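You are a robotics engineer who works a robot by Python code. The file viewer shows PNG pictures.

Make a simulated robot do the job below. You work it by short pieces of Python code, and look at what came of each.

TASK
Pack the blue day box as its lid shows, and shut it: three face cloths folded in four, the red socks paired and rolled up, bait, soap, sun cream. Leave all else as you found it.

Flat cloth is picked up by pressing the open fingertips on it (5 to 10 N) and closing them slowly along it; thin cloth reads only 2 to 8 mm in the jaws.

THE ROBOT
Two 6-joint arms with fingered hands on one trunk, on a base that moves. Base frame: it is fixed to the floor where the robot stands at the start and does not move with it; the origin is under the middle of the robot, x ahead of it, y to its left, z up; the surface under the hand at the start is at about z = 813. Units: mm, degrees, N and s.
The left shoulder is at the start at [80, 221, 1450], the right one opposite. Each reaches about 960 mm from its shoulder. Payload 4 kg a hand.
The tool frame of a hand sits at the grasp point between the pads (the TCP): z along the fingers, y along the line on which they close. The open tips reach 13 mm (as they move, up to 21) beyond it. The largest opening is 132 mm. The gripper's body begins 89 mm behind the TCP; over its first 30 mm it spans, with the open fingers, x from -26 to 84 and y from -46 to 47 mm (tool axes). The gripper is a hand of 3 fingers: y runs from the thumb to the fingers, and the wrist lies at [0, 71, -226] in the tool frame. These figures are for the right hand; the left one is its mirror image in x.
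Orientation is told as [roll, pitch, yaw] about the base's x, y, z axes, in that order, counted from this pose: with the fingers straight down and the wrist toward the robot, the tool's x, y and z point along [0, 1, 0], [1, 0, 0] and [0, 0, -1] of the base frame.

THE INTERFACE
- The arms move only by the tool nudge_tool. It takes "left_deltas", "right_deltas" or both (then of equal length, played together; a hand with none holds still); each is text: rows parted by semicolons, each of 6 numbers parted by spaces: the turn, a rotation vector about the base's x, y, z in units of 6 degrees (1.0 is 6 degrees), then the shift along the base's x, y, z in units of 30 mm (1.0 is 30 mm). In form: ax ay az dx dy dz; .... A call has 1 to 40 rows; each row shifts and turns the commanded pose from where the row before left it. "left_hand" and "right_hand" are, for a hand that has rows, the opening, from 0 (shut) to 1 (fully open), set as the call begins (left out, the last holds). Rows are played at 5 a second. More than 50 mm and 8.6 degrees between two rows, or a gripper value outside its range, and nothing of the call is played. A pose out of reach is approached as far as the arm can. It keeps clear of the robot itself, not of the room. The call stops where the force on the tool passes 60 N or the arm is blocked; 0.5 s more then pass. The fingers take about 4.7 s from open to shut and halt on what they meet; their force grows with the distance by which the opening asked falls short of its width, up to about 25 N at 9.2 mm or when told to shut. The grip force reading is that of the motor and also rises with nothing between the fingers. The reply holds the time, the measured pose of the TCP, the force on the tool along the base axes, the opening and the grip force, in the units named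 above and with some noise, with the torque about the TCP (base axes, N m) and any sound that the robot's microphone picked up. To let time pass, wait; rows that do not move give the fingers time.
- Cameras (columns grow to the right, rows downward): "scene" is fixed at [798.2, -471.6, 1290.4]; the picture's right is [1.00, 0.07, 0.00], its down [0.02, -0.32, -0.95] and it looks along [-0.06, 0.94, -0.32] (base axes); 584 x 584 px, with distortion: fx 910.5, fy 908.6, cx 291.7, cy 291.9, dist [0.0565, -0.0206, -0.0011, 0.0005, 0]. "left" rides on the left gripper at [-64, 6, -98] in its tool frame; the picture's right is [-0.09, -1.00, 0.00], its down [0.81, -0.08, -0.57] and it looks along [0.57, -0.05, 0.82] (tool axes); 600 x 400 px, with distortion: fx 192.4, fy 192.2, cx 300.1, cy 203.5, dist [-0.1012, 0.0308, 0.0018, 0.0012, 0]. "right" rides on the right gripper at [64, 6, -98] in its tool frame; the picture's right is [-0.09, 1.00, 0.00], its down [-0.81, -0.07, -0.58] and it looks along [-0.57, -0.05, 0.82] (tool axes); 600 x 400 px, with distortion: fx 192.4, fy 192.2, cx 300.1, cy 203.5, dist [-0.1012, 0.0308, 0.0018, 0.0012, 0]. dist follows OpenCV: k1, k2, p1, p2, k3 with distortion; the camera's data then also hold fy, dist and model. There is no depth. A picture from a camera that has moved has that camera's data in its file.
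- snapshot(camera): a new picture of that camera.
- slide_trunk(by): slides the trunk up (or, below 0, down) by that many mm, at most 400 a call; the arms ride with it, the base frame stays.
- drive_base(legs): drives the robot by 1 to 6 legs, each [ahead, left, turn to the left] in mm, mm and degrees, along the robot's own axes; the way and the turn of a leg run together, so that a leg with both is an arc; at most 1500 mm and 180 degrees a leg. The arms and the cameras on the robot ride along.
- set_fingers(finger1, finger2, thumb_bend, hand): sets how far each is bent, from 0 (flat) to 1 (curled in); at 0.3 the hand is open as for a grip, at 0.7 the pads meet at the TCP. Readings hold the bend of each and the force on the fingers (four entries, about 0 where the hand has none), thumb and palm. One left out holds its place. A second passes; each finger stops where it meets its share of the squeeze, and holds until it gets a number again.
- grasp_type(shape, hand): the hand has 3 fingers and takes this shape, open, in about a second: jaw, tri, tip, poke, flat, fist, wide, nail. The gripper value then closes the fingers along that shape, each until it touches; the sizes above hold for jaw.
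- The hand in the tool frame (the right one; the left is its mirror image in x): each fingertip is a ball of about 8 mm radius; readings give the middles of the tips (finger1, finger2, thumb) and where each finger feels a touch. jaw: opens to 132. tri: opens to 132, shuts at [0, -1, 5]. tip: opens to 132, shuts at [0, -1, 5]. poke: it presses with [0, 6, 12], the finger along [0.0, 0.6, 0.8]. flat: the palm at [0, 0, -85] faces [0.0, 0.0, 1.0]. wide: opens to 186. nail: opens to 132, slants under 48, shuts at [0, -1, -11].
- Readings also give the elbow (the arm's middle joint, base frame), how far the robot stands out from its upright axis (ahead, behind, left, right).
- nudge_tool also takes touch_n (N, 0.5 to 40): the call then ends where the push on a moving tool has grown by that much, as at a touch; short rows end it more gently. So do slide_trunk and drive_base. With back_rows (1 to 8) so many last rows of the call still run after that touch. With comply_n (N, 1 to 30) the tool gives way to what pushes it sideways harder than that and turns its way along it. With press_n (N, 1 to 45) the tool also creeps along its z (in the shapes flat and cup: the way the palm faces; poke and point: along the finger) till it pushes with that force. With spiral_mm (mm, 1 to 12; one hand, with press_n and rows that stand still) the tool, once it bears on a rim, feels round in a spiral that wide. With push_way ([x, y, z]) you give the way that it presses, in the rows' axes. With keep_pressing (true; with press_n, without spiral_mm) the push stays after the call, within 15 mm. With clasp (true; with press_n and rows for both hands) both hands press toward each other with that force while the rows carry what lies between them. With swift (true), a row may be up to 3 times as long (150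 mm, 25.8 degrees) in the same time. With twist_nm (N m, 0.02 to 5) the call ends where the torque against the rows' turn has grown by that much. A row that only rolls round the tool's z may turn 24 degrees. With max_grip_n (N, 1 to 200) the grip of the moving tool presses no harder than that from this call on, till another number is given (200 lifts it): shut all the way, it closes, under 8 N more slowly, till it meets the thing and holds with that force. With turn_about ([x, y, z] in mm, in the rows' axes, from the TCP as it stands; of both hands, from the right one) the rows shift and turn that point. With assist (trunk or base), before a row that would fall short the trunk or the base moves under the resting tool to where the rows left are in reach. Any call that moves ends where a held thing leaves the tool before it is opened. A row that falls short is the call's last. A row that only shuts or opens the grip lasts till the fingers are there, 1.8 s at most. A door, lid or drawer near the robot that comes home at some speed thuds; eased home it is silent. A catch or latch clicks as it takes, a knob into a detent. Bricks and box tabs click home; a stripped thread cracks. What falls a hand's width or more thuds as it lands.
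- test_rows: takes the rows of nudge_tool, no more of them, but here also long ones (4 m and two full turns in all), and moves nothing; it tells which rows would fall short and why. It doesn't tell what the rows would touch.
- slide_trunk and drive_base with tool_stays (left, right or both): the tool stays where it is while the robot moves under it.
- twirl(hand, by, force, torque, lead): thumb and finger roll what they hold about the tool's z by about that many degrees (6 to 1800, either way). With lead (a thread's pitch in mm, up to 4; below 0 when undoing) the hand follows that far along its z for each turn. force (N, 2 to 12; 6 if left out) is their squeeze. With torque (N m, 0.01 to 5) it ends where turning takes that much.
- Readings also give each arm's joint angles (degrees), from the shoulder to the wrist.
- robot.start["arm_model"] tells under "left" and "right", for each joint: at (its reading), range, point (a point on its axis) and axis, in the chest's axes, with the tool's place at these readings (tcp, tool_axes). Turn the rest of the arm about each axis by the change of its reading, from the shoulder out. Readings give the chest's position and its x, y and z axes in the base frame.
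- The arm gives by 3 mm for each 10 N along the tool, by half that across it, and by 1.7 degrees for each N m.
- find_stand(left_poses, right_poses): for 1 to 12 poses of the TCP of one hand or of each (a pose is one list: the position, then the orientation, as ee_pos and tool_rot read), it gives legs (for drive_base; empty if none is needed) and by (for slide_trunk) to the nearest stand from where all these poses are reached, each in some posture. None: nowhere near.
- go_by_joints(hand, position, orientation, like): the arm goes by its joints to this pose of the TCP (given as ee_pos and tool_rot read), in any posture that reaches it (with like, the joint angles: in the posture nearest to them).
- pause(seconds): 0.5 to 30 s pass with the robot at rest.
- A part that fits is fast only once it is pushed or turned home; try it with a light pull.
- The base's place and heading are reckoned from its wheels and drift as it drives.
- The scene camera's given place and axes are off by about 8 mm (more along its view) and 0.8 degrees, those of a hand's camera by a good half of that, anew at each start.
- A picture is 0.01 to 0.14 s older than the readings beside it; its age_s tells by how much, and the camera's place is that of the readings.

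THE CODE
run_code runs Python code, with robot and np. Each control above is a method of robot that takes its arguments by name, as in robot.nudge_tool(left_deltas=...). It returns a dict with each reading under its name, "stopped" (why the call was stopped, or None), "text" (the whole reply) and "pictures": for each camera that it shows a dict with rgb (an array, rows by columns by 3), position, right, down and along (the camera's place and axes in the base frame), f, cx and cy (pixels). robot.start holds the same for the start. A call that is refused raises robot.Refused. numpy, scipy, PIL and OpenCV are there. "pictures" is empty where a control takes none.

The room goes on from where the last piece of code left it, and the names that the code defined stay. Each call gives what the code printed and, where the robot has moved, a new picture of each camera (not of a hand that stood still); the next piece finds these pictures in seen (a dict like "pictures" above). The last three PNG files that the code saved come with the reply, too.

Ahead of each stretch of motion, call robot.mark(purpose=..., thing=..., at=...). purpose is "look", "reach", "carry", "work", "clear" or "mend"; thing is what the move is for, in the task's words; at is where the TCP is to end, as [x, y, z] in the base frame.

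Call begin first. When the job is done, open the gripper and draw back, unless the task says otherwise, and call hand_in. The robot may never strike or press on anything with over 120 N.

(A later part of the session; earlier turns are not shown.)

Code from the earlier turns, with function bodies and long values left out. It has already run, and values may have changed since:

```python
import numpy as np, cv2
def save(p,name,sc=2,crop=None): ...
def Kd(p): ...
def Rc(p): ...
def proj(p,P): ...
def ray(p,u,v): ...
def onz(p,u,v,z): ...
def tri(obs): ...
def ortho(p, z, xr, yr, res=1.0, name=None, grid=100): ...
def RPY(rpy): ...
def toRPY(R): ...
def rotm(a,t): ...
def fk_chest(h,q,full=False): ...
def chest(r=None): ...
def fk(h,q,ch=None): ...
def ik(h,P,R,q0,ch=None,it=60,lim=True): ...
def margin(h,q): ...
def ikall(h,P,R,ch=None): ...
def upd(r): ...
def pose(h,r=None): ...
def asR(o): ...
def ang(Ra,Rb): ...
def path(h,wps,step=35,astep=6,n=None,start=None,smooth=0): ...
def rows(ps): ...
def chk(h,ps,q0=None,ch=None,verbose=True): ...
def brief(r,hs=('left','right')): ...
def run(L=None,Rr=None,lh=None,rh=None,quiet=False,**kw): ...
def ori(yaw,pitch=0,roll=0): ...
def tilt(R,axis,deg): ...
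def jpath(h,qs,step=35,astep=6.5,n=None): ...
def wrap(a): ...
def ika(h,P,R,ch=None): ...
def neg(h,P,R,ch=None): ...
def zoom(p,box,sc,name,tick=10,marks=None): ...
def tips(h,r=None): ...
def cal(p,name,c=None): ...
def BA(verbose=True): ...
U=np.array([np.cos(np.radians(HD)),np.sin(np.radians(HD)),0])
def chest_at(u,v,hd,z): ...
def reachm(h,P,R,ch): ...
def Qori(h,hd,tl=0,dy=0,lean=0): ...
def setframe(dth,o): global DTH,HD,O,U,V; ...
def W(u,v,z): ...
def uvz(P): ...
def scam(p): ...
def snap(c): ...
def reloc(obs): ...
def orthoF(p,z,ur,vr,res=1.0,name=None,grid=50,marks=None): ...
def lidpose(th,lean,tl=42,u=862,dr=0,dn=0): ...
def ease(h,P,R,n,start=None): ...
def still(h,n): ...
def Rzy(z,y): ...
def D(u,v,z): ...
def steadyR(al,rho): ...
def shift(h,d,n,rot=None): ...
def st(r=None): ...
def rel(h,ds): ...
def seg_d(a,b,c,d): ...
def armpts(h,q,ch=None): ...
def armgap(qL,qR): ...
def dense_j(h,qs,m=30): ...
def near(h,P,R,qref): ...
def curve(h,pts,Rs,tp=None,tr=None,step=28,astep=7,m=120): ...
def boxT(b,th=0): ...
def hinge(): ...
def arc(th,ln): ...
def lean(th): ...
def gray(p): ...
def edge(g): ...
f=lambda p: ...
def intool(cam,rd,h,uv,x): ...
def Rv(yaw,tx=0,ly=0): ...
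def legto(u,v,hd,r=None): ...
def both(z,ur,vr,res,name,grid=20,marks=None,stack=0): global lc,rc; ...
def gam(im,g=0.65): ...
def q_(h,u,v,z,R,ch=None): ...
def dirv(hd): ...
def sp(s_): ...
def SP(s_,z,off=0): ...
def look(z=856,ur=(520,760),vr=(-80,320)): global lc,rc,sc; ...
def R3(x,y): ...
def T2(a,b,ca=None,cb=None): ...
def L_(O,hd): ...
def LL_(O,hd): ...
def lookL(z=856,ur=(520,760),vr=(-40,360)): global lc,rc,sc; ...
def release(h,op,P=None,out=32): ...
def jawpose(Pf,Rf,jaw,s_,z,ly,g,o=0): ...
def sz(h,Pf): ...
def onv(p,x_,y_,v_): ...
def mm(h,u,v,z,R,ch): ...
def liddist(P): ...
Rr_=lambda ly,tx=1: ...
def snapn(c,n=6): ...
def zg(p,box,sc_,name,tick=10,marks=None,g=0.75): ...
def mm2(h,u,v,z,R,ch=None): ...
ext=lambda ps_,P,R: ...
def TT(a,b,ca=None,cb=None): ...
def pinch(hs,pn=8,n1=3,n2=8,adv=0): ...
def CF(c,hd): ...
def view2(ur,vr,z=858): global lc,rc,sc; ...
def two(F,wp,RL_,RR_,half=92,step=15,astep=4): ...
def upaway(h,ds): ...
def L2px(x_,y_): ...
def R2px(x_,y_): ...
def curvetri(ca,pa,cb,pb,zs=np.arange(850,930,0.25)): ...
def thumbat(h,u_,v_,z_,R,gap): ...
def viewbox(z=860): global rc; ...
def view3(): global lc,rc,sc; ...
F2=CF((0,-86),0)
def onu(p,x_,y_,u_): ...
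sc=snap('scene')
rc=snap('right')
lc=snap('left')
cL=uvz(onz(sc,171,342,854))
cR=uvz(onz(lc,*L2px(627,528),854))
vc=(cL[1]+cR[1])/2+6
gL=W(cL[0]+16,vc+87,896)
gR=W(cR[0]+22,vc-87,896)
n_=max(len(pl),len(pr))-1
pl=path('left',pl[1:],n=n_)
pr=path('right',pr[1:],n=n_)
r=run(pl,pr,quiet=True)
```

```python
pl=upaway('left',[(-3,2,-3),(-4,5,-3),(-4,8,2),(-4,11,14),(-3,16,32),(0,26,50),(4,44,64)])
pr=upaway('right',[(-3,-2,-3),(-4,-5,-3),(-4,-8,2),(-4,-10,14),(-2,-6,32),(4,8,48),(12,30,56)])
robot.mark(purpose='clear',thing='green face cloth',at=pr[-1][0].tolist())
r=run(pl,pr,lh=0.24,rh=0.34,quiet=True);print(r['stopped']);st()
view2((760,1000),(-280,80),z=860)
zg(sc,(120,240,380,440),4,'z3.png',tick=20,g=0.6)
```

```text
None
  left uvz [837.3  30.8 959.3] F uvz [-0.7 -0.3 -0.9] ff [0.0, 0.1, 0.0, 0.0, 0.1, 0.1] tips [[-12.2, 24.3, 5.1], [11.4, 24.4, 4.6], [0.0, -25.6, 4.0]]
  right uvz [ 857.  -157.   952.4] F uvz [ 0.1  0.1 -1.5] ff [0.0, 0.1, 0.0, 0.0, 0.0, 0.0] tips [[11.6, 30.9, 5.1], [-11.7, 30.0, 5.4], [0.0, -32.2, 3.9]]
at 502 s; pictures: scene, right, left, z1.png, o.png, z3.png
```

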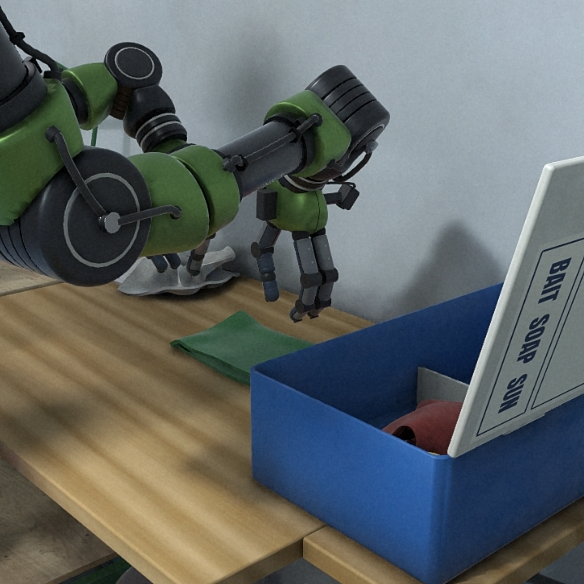

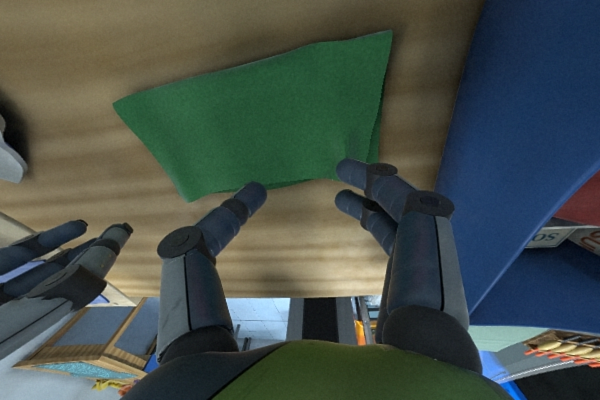

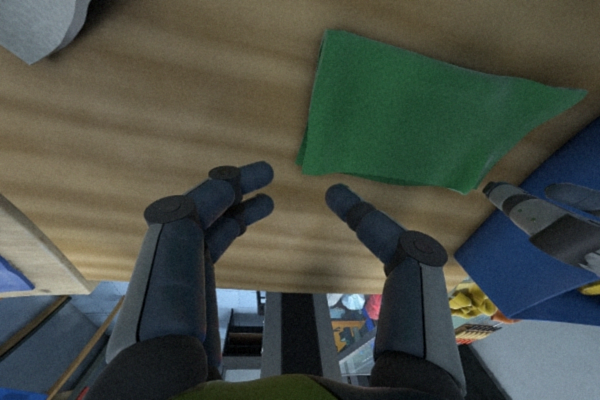

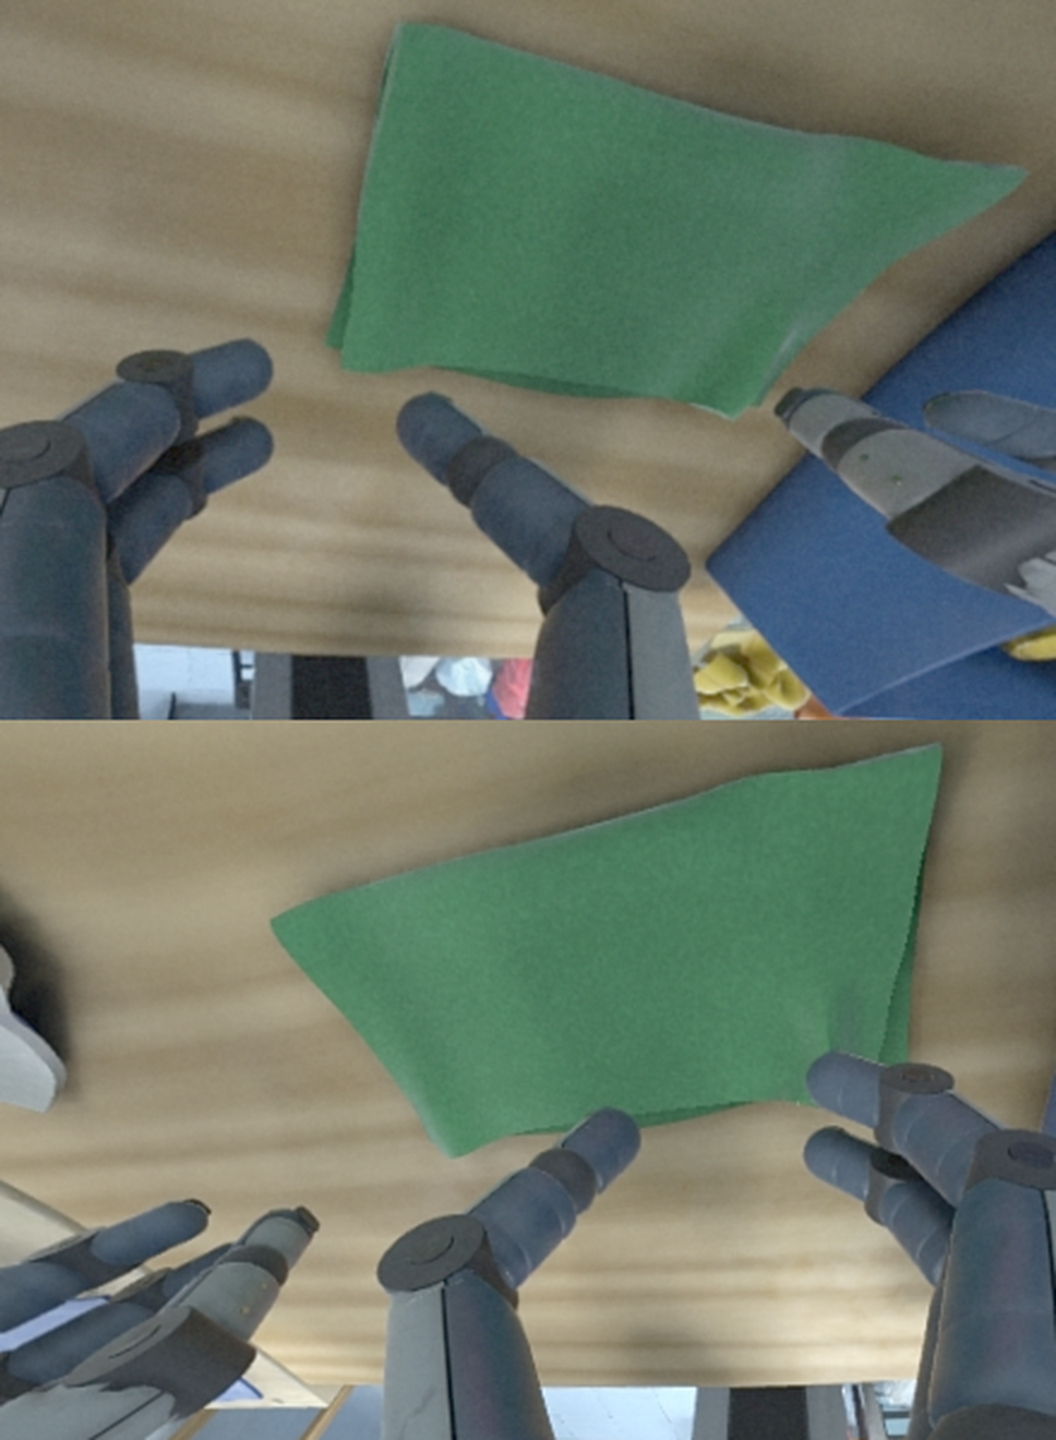

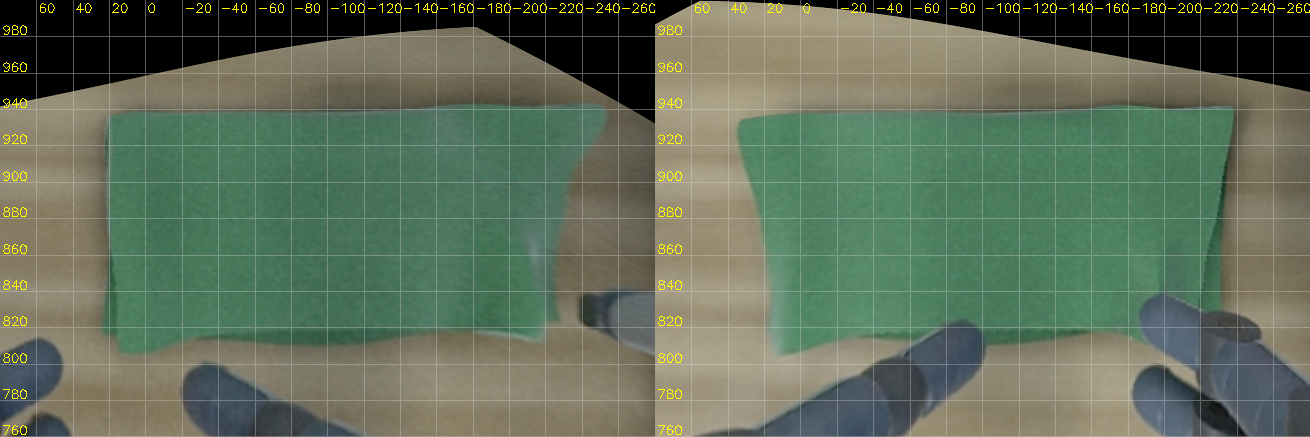

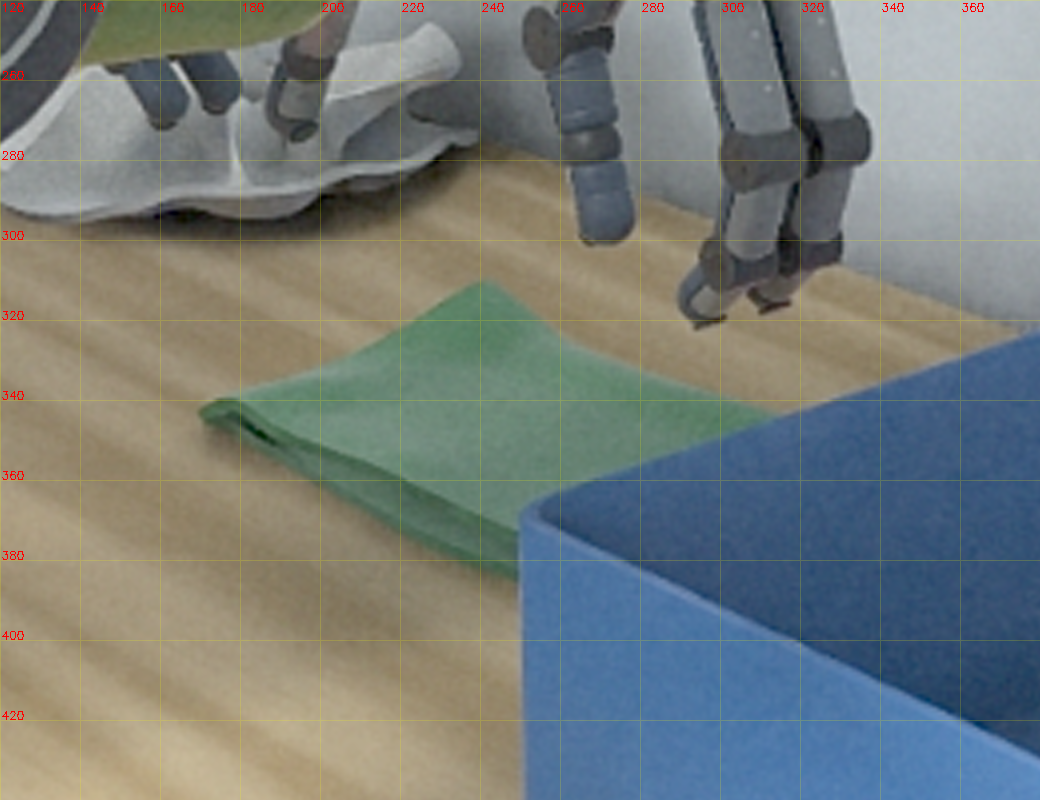

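```python
gR=W(877,-96,875)
pr=curve('right',[W(870,-112,925),gR],[Rv(-89.5,7,0)],step=14,astep=4)
pl=path('left',[(W(860,150,958),Rv(100,-10,-4))],n=len(pr)-1)
QL=chk('left',pl);QR=chk('right',pr);print([round(armgap(a,b)) for a,b in zip(QL,QR)])
robot.mark(purpose='reach',thing='green face cloth (second fold)',at=gR.tolist())
r=run(pl,pr,lh=0.24,rh=0.34,quiet=True);print(r['stopped'])
r=pinch('right',pn=10,n1=3,n2=10)
view2((760,1000),(-280,80),z=860)
zg(sc,(120,240,380,440),4,'z3.png',tick=20,g=0.6)
```

```text
left n 8 err 0.0 margin 19.8 maxdj 1.7 end q [  8.7  20.4   0.   82.9  44.4 -93.8  90.9]
right n 8 err 0.0 margin 24.7 maxdj 2.6 end q [-13.1  25.4   0.   62.6  38.3 -73.1  96.8]
[189, 192, 195, 199, 205, 213, 222, 234, 246]
None
pressed [('right', [878.0, -95.6, 869.4])] None
t 510.4 stopped: None
right pos [669.4, 576.2, 869.4] rot [7.1, -0.5, -42.0] F [1.2, -1.4, 9.8] gap 10.2 grip 24.8 q [-13.2, 25.6, 0.0, 61.7, 38.0, -72.6, 96.1]
  left uvz [859.7 149.8 958.5] F uvz [-0.9  0.5  0.1] ff [0.0, 0.1, 0.0, 0.0, 0.1, 0.1] tips [[-12.2, 24.3, 5.1], [11.4, 24.4, 4.6], [0.0, -25.6, 4.0]]
  right uvz [880.3 -95.9 869.4] F uvz [-0.  -0.8  9. ] ff [0.0, 0.1, 0.0, 0.0, 0.1, 0.0] tips [[12.3, 11.9, 6.5], [-11.9, 14.2, 3.6], [0.8, -8.3, 1.7]]
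at 511 s; pictures: scene, right, left, z1.png, o.png, z3.png
```

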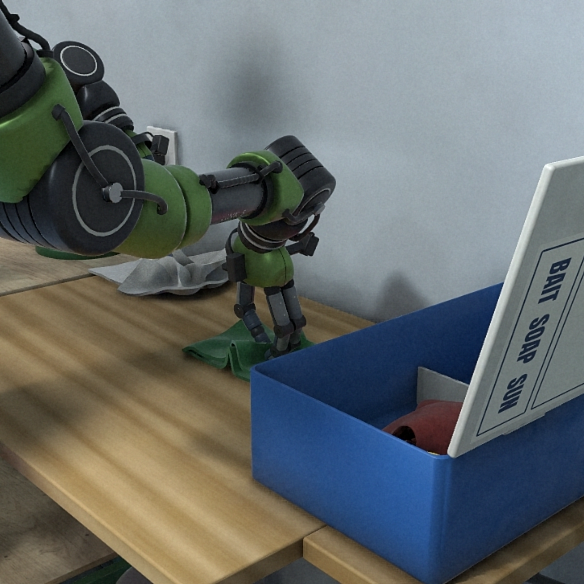

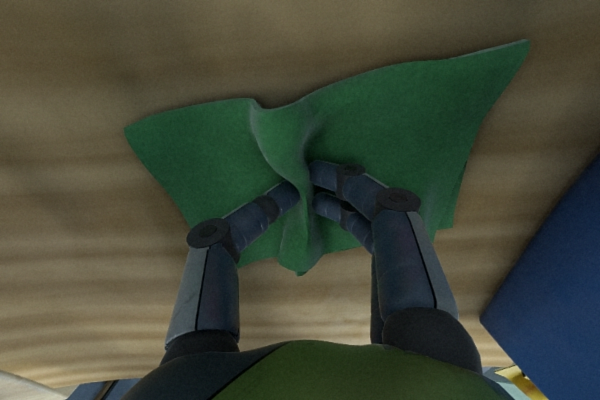

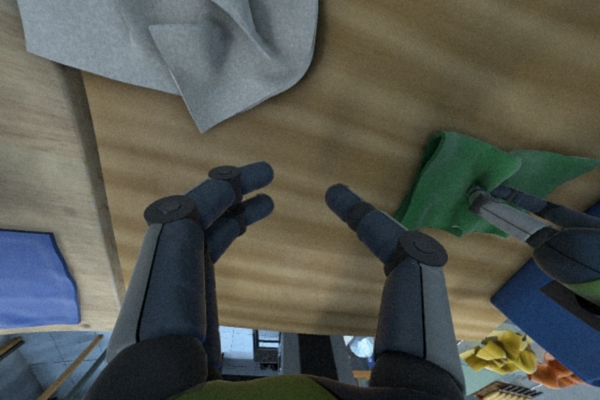

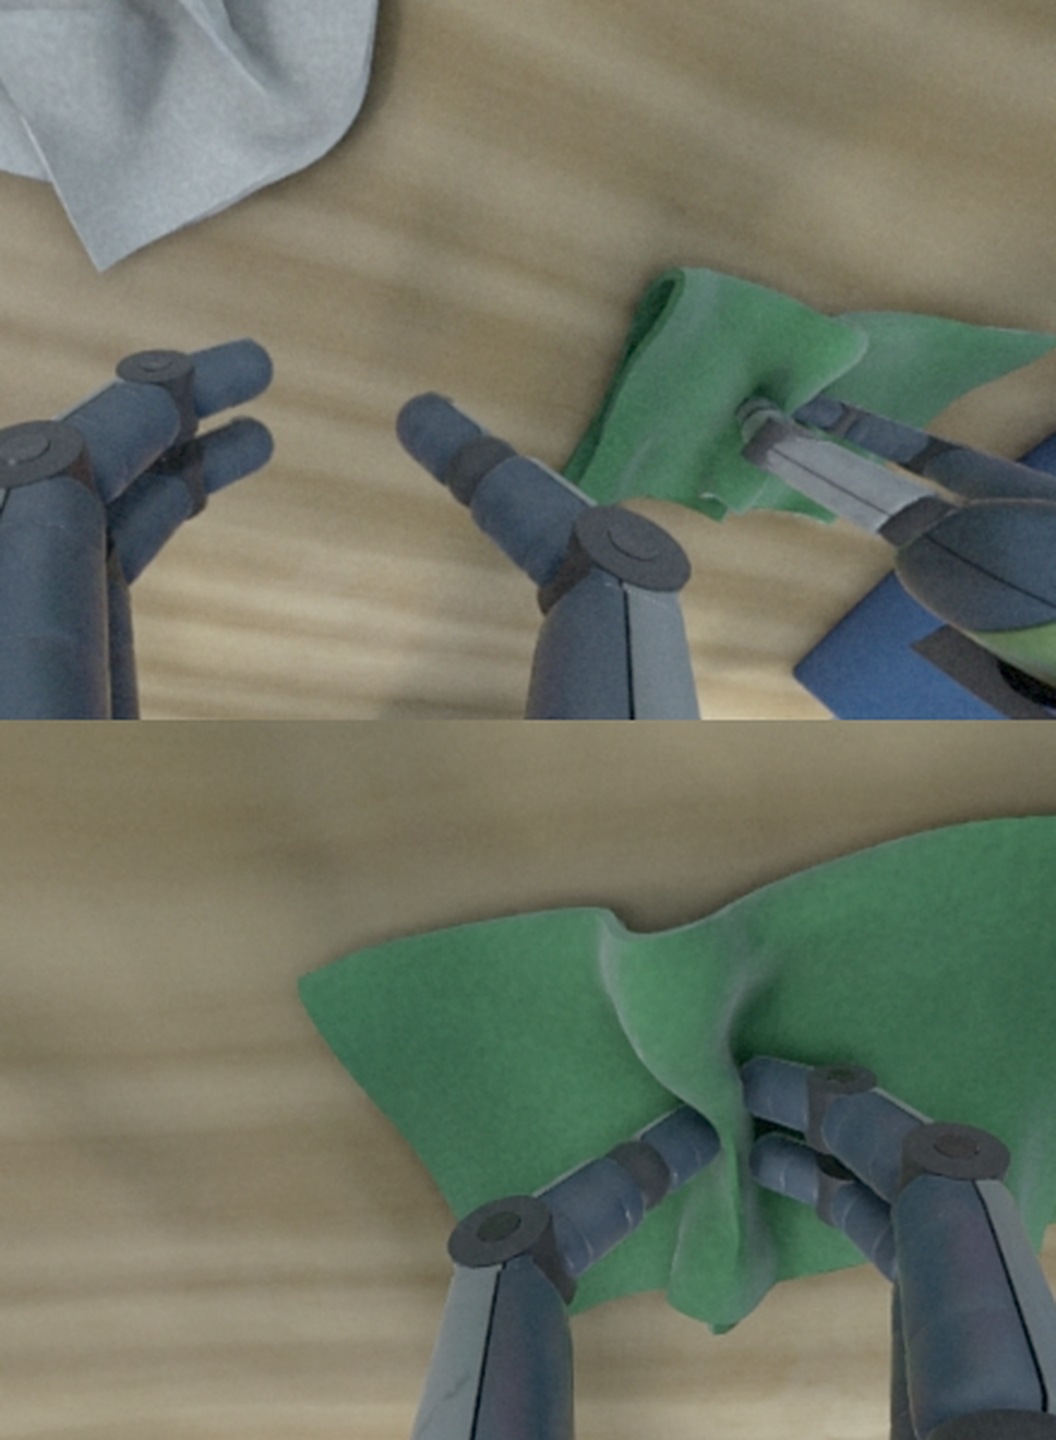

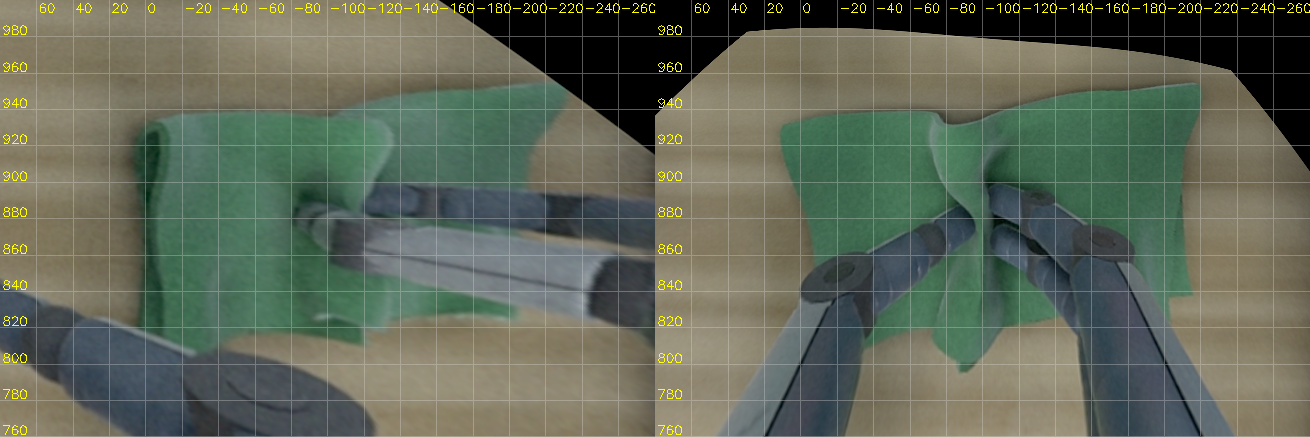

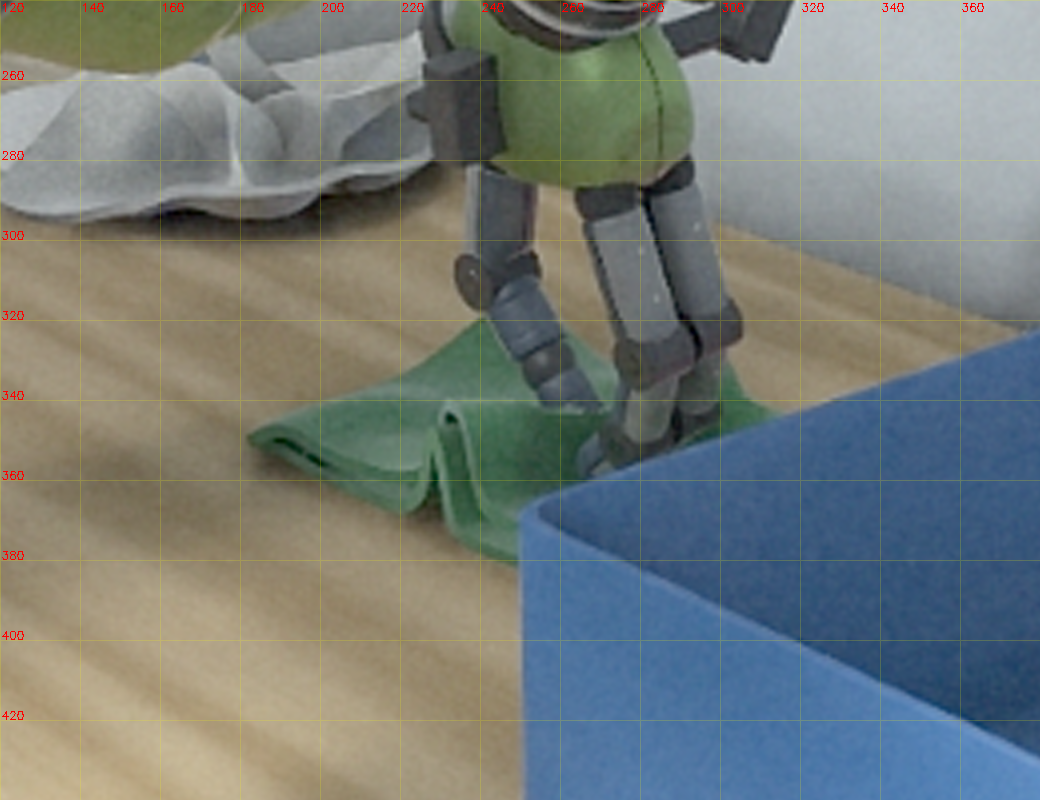

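```python
g=W(988,-235,1052)
robot.mark(purpose='carry',thing='green face cloth',at=W(990,-474,915).tolist())
pr=curve('right',[W(880,-97,930),W(895,-112,1000),W(945,-170,1048),g],[Rv(-89.5,8,0),Rv(-90,11,2)],step=17,astep=4)
Q=chk('right',pr)
r=run(None,pr,quiet=True);print(r['stopped'],r['right_finger_gap']);st()
lc=snapn('left',2);rc=snapn('right',2);sc=snapn('scene',2)
zg(sc,(340,170,540,370),5,'z3.png',tick=20,g=0.6)
zg(rc,(160,40,460,300),3.5,'z2.png',tick=20,g=0.6)
```

```text
right n 18 err 0.0 margin 20.7 maxdj 3.9 end q [  1.4  40.4   0.   66.7  37.7 -93.8  95.3]
None 10.0
  left uvz [860.2 149.6 958.1] F uvz [-1.   0.2 -0.2] ff [0.0, 0.0, 0.0, 0.0, 0.1, 0.0] tips [[-12.2, 24.3, 5.1], [11.4, 24.4, 4.6], [0.0, -25.6, 4.0]]
  right uvz [ 986.8 -235.4 1046.6] F uvz [ 0.3  1.3 -1.9] ff [0.0, 0.0, 0.1, 0.0, 0.0, 0.1] tips [[12.1, 12.9, 6.1], [-11.9, 14.2, 3.6], [0.5, -7.0, 2.1]]
at 516 s; pictures: scene, right, z3.png, z2.png
```

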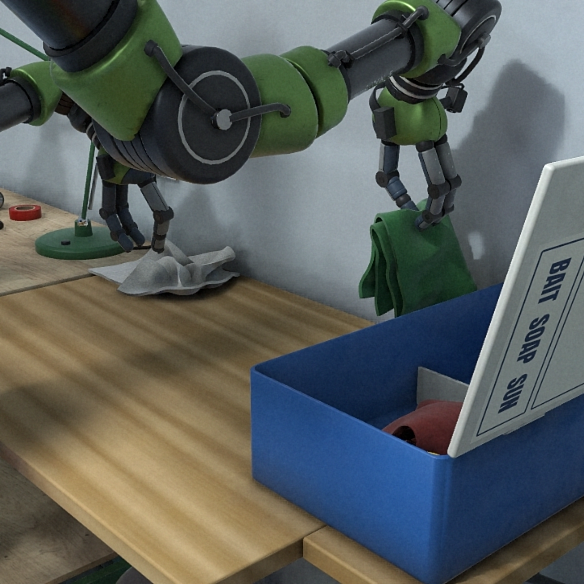

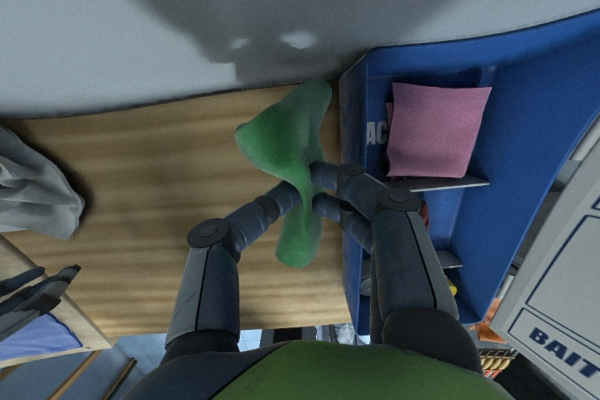

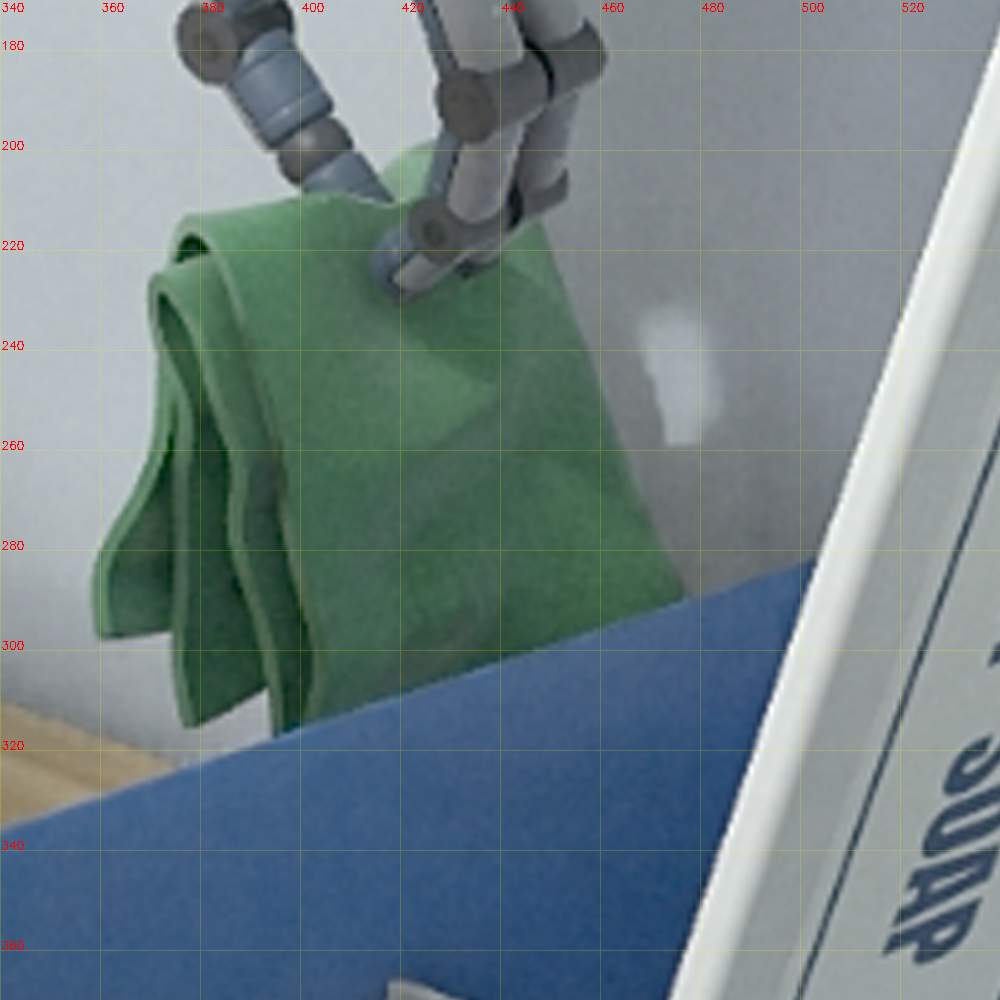

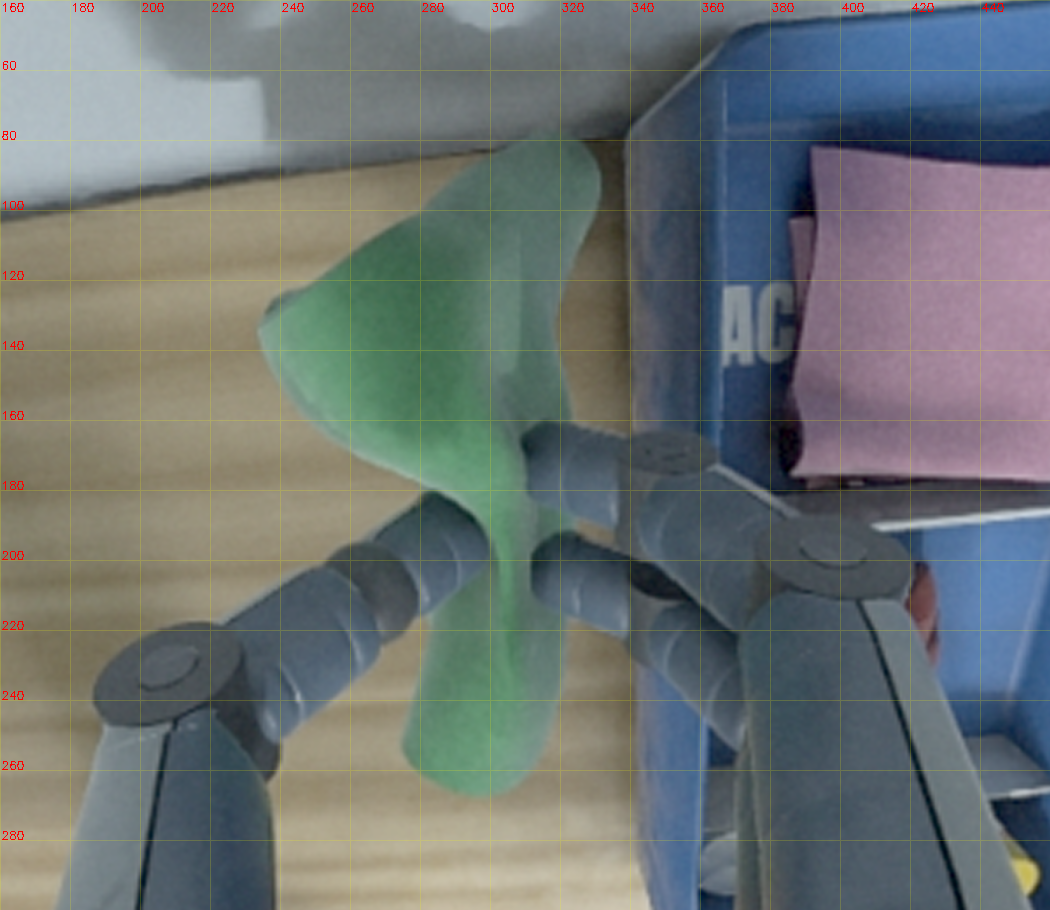

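```python
print('far corner finger half',[uvz(onz(rc,320,79,z_)).round(0).tolist() for z_ in(920,935,950)],onv(sc,476,289,-265))
print('near',[onv(sc,*px,v_).round(0).tolist() for px,v_ in[((360,297),-200),((377,315),-225),((395,317),-250),((371,228),-230),((378,215),-235)]])
print('far thumb half',[uvz(onz(rc,236,130,z_)).round(0).tolist() for z_ in(940,1000,1040)])
```

```text
far corner finger half [[1070.0, -268.0, 920.0], [1068.0, -267.0, 935.0], [1066.0, -265.0, 950.0]] [1072.4 -265.   943.1]
near [[936.0, -200.0, 947.0], [939.0, -225.0, 930.0], [943.0, -250.0, 934.0], [919.0, -230.0, 1040.0], [924.0, -235.0, 1055.0]]
far thumb half [[1028.0, -172.0, 940.0], [1029.0, -190.0, 1000.0], [1030.0, -202.0, 1040.0]]
at 516 s; pictures: none, as the robot has not moved
```

```python
wp=[W(982,-290,1028),W(980,-348,998),W(982,-392,952)]
pr=curve('right',wp,[Rv(-90,7,2),Rv(-90,8,8)],tr=[0,.4,1],step=16,astep=4)
Q=chk('right',pr);print([round(margin('right',q)) for q in Q],[round(liddist(armpts('right',q)['wr'])) for q in Q])
r=run(None,pr,quiet=True);print(r['stopped'],r['right_finger_gap']);st()
viewbox(865)
```

```text
right n 12 err 0.0 margin 18.4 maxdj 3.0 end q [ 13.7  42.4   0.   47.8  32.8 -89.   77.1]
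[21, 20, 20, 19, 19, 18, 19, 19, 20, 21, 22, 24, 26] [299, 284, 269, 254, 238, 224, 212, 200, 189, 178, 168, 158, 149]
None 10.0
  left uvz [860.3 149.1 958.2] F uvz [-1.   0.  -0.1] ff [0.0, 0.0, 0.0, 0.1, 0.0, 0.1] tips [[-12.2, 24.3, 5.1], [11.4, 24.4, 4.6], [0.0, -25.6, 4.0]]
  right uvz [ 981.3 -391.5  952.2] F uvz [ 1.5  1.1 -1.2] ff [0.1, 0.0, 0.0, 0.0, 0.0, 0.0] tips [[12.1, 12.9, 6.1], [-11.9, 14.2, 3.6], [0.5, -7.0, 2.1]]
at 520 s; pictures: scene, right, z2.png, o.png
```

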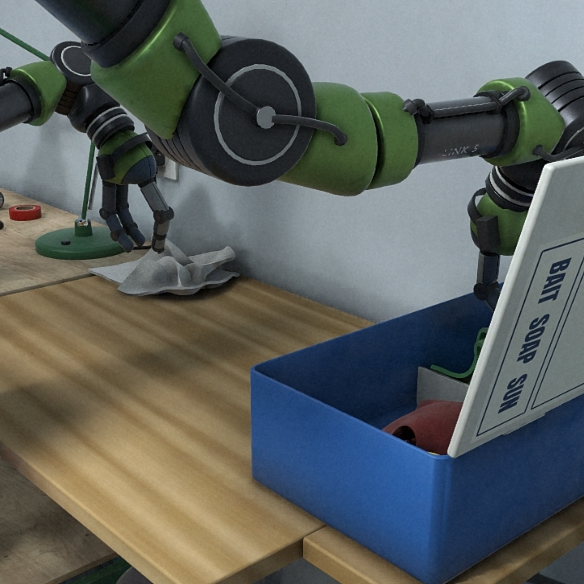

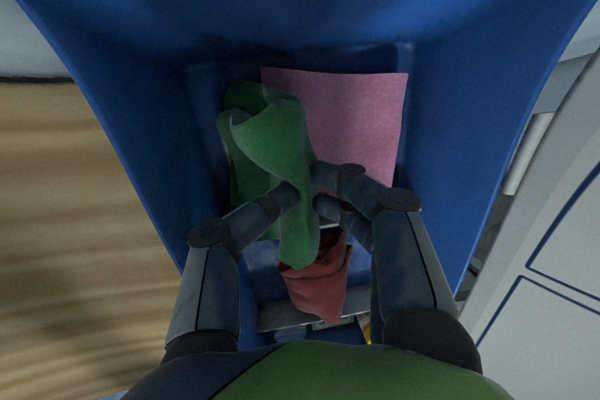

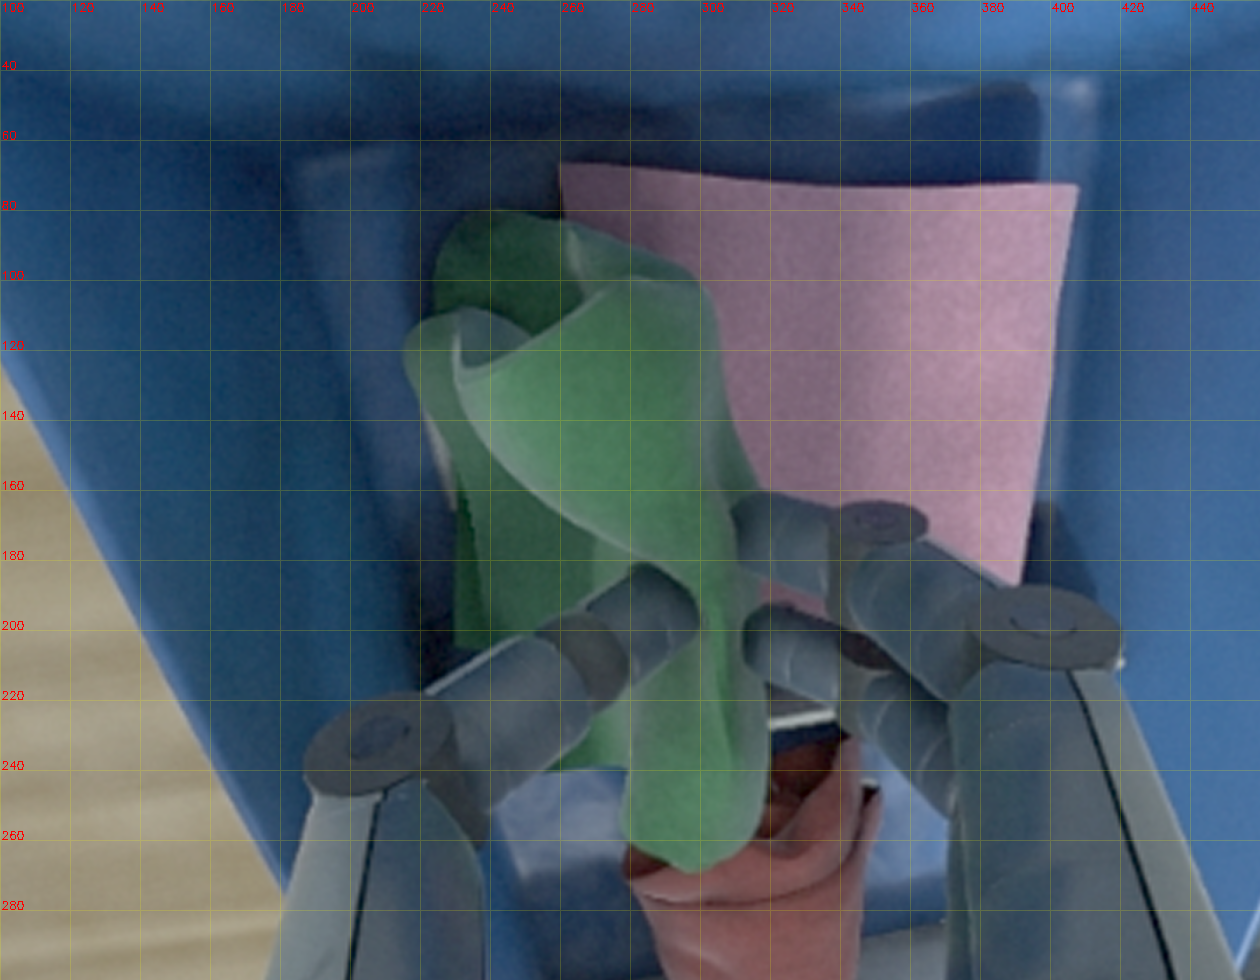

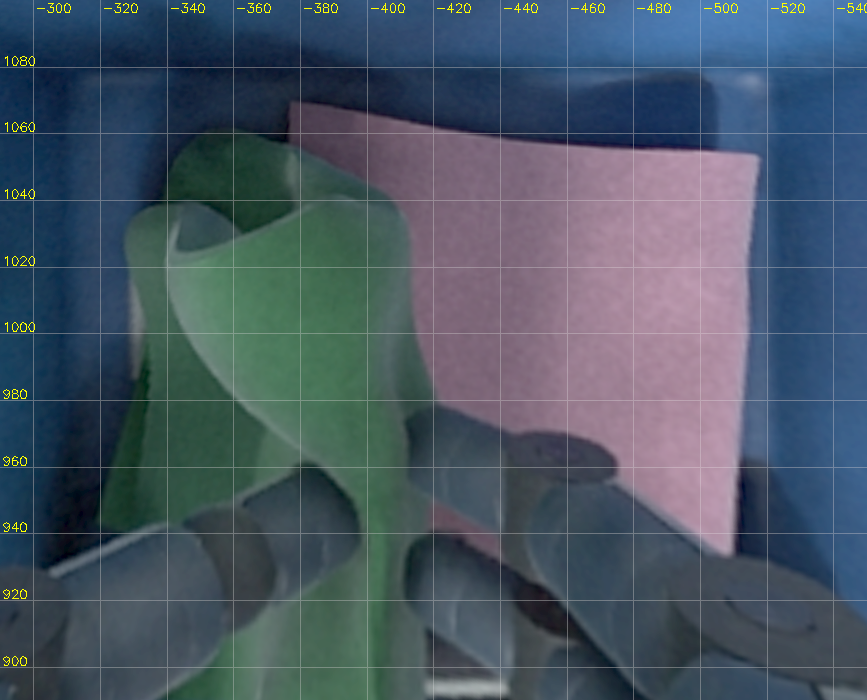

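```python
wp=[W(996,-435,934),W(998,-472,916)]
pr=curve('right',wp,[Rv(-90,12,18)],step=12,astep=3)
Q=chk('right',pr);print([round(margin('right',q)) for q in Q],[round(liddist(armpts('right',q)['wr'])) for q in Q],uvz(pr[-1][0]+pr[-1][1]@np.array([84,6,-89])),uvz(pr[-1][0]+pr[-1][1]@np.array([84,6,-119])))
r=run(None,pr,quiet=True);print(r['stopped'],r['right_finger_gap']);st()
viewbox(870)
sc=snapn('scene',2);zg(sc,(400,320,500,420),8,'z3.png',tick=20,g=0.6)
```

```text
right n 8 err 0.0 margin 25.8 maxdj 2.6 end q [ 17.1  46.9   0.   33.5  25.  -75.6  68.6]
[26, 27, 29, 31, 33, 34, 34, 33, 31] [148, 143, 138, 132, 126, 121, 115, 109, 102] [1062.2 -450.2 1018.1] [1056.2 -440.9 1046. ]
None 9.8
  left uvz [860.2 149.1 958.2] F uvz [-0.9 -0.2 -0.1] ff [0.0, 0.1, 0.0, 0.0, 0.0, 0.0] tips [[-12.2, 24.3, 5.1], [11.4, 24.4, 4.6], [0.0, -25.6, 4.0]]
  right uvz [ 998.6 -472.   915.7] F uvz [ 1.6  2.4 -1.1] ff [0.0, 0.0, 0.0, 0.0, 0.0, 0.0] tips [[12.1, 12.9, 6.1], [-11.9, 14.2, 3.6], [0.4, -7.1, 1.7]]
at 522 s; pictures: scene, right, z2.png, o.png, z3.png
```

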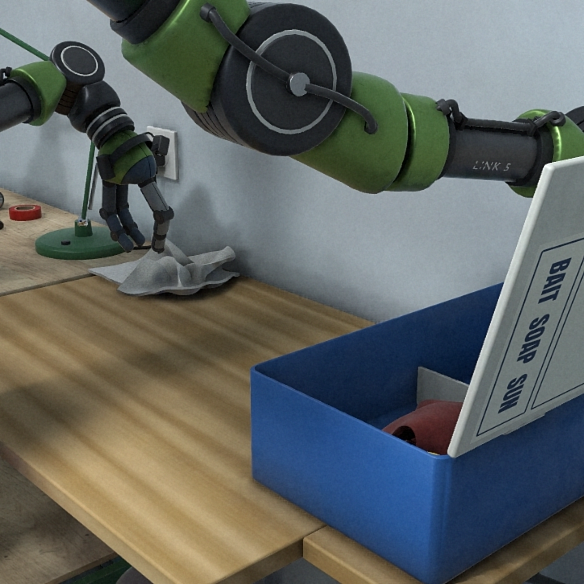

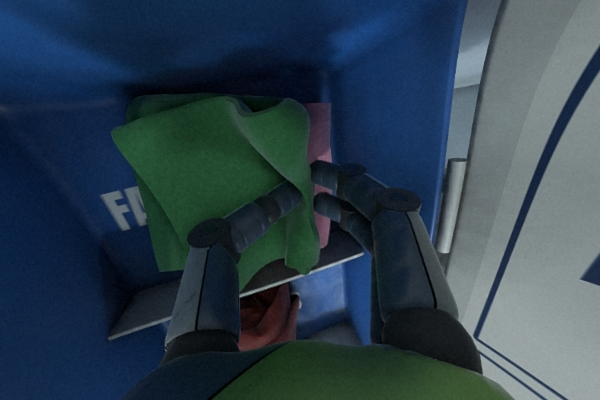

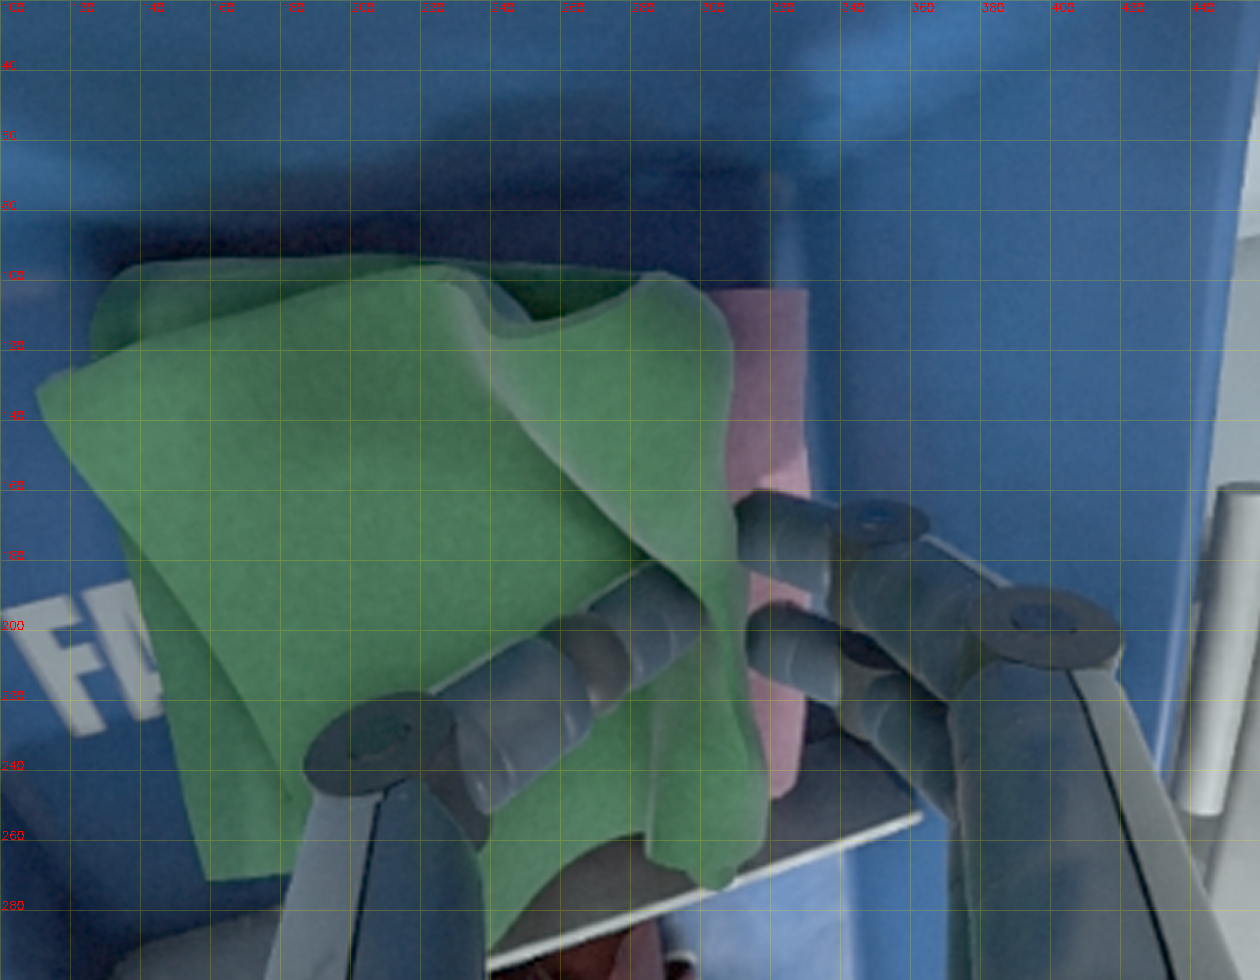

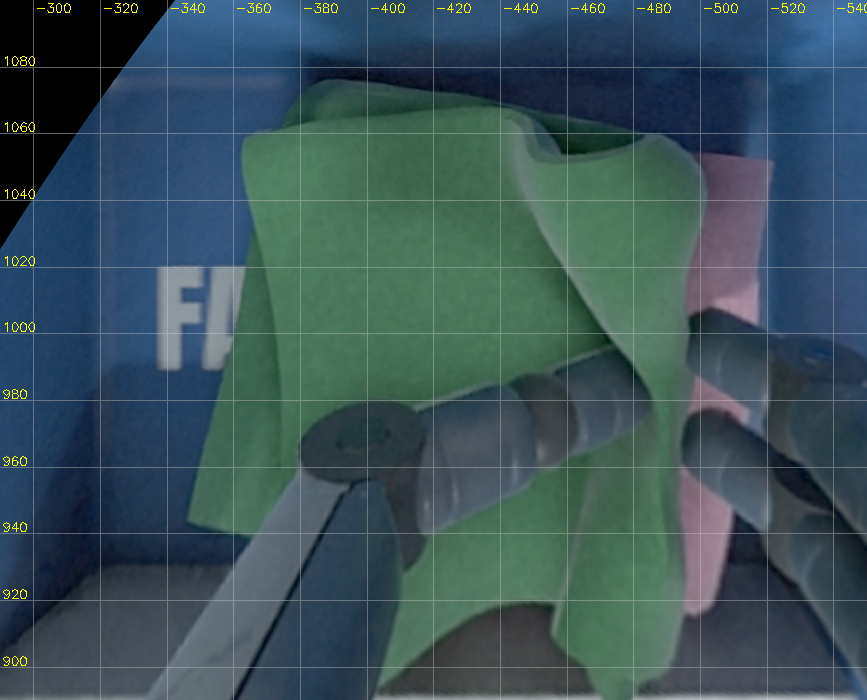

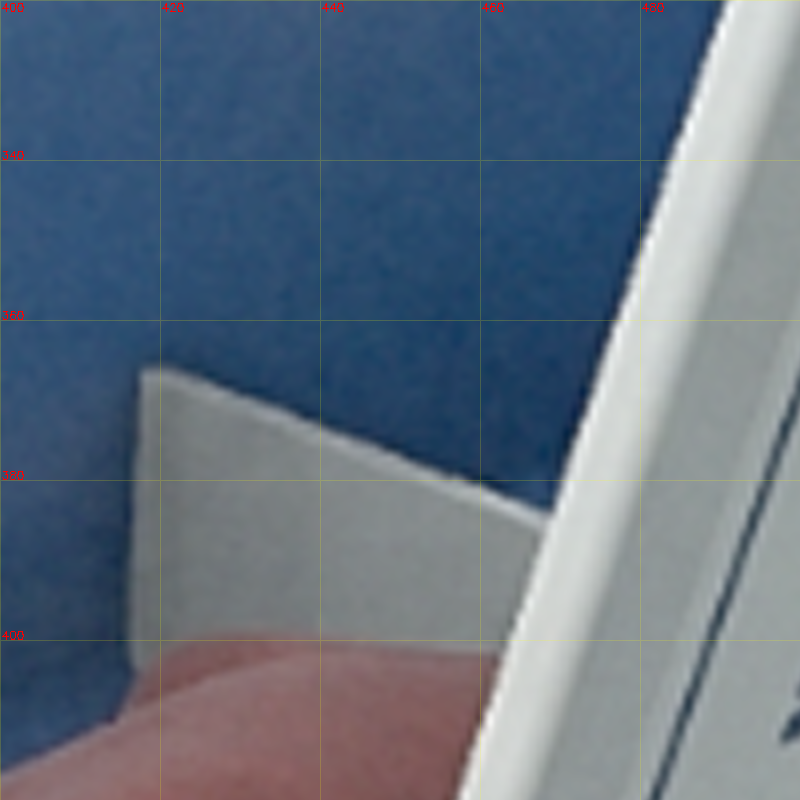

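```python
st()
pr=upaway('right',[(0,-3,0),(0,-7,1),(0,-10,4),(0,-10,14),(-2,-9,30),(-6,-3,50),(-12,8,72),(-20,26,92)])
Q=chk('right',pr);print([round(liddist(armpts('right',q)['wr'])) for q in Q])
robot.mark(purpose='clear',thing='green face cloth',at=pr[-1][0].tolist())
r=run(None,pr,rh=0.2,quiet=True);print(r['stopped'],r['right_finger_gap']);st()
viewbox(880)
```

```text
left uvz [860.2 149.1 958.2] F uvz [-0.9 -0.2 -0.1] ff [0.0, 0.1, 0.0, 0.0, 0.0, 0.0] tips [[-12.2, 24.3, 5.1], [11.4, 24.4, 4.6], [0.0, -25.6, 4.0]]
  right uvz [ 998.6 -472.   915.7] F uvz [ 1.6  2.4 -1.1] ff [0.0, 0.0, 0.0, 0.0, 0.0, 0.0] tips [[12.1, 12.9, 6.1], [-11.9, 14.2, 3.6], [0.4, -7.1, 1.7]]
right n 8 err 0.0 margin 19.9 maxdj 7.4 end q [ 15.2  38.7   0.   63.9  24.  -95.1  79.7]
[102, 100, 96, 94, 96, 102, 112, 129, 152]
None 27.5
  left uvz [860.1 149.4 958.2] F uvz [-1.   0.2 -0.1] ff [0.0, 0.0, 0.0, 0.0, 0.0, 0.1] tips [[-12.2, 24.3, 5.1], [11.4, 24.4, 4.6], [0.0, -25.6, 4.0]]
  right uvz [ 977.4 -445.5 1007.9] F uvz [ 1.6  0.4 -0.7] ff [0.1, 0.1, 0.1, 0.0, 0.1, 0.0] tips [[11.7, 20.7, 5.3], [-11.7, 20.9, 5.3], [-1.0, -22.8, 4.4]]
at 524 s; pictures: scene, right, z2.png, o.png
```

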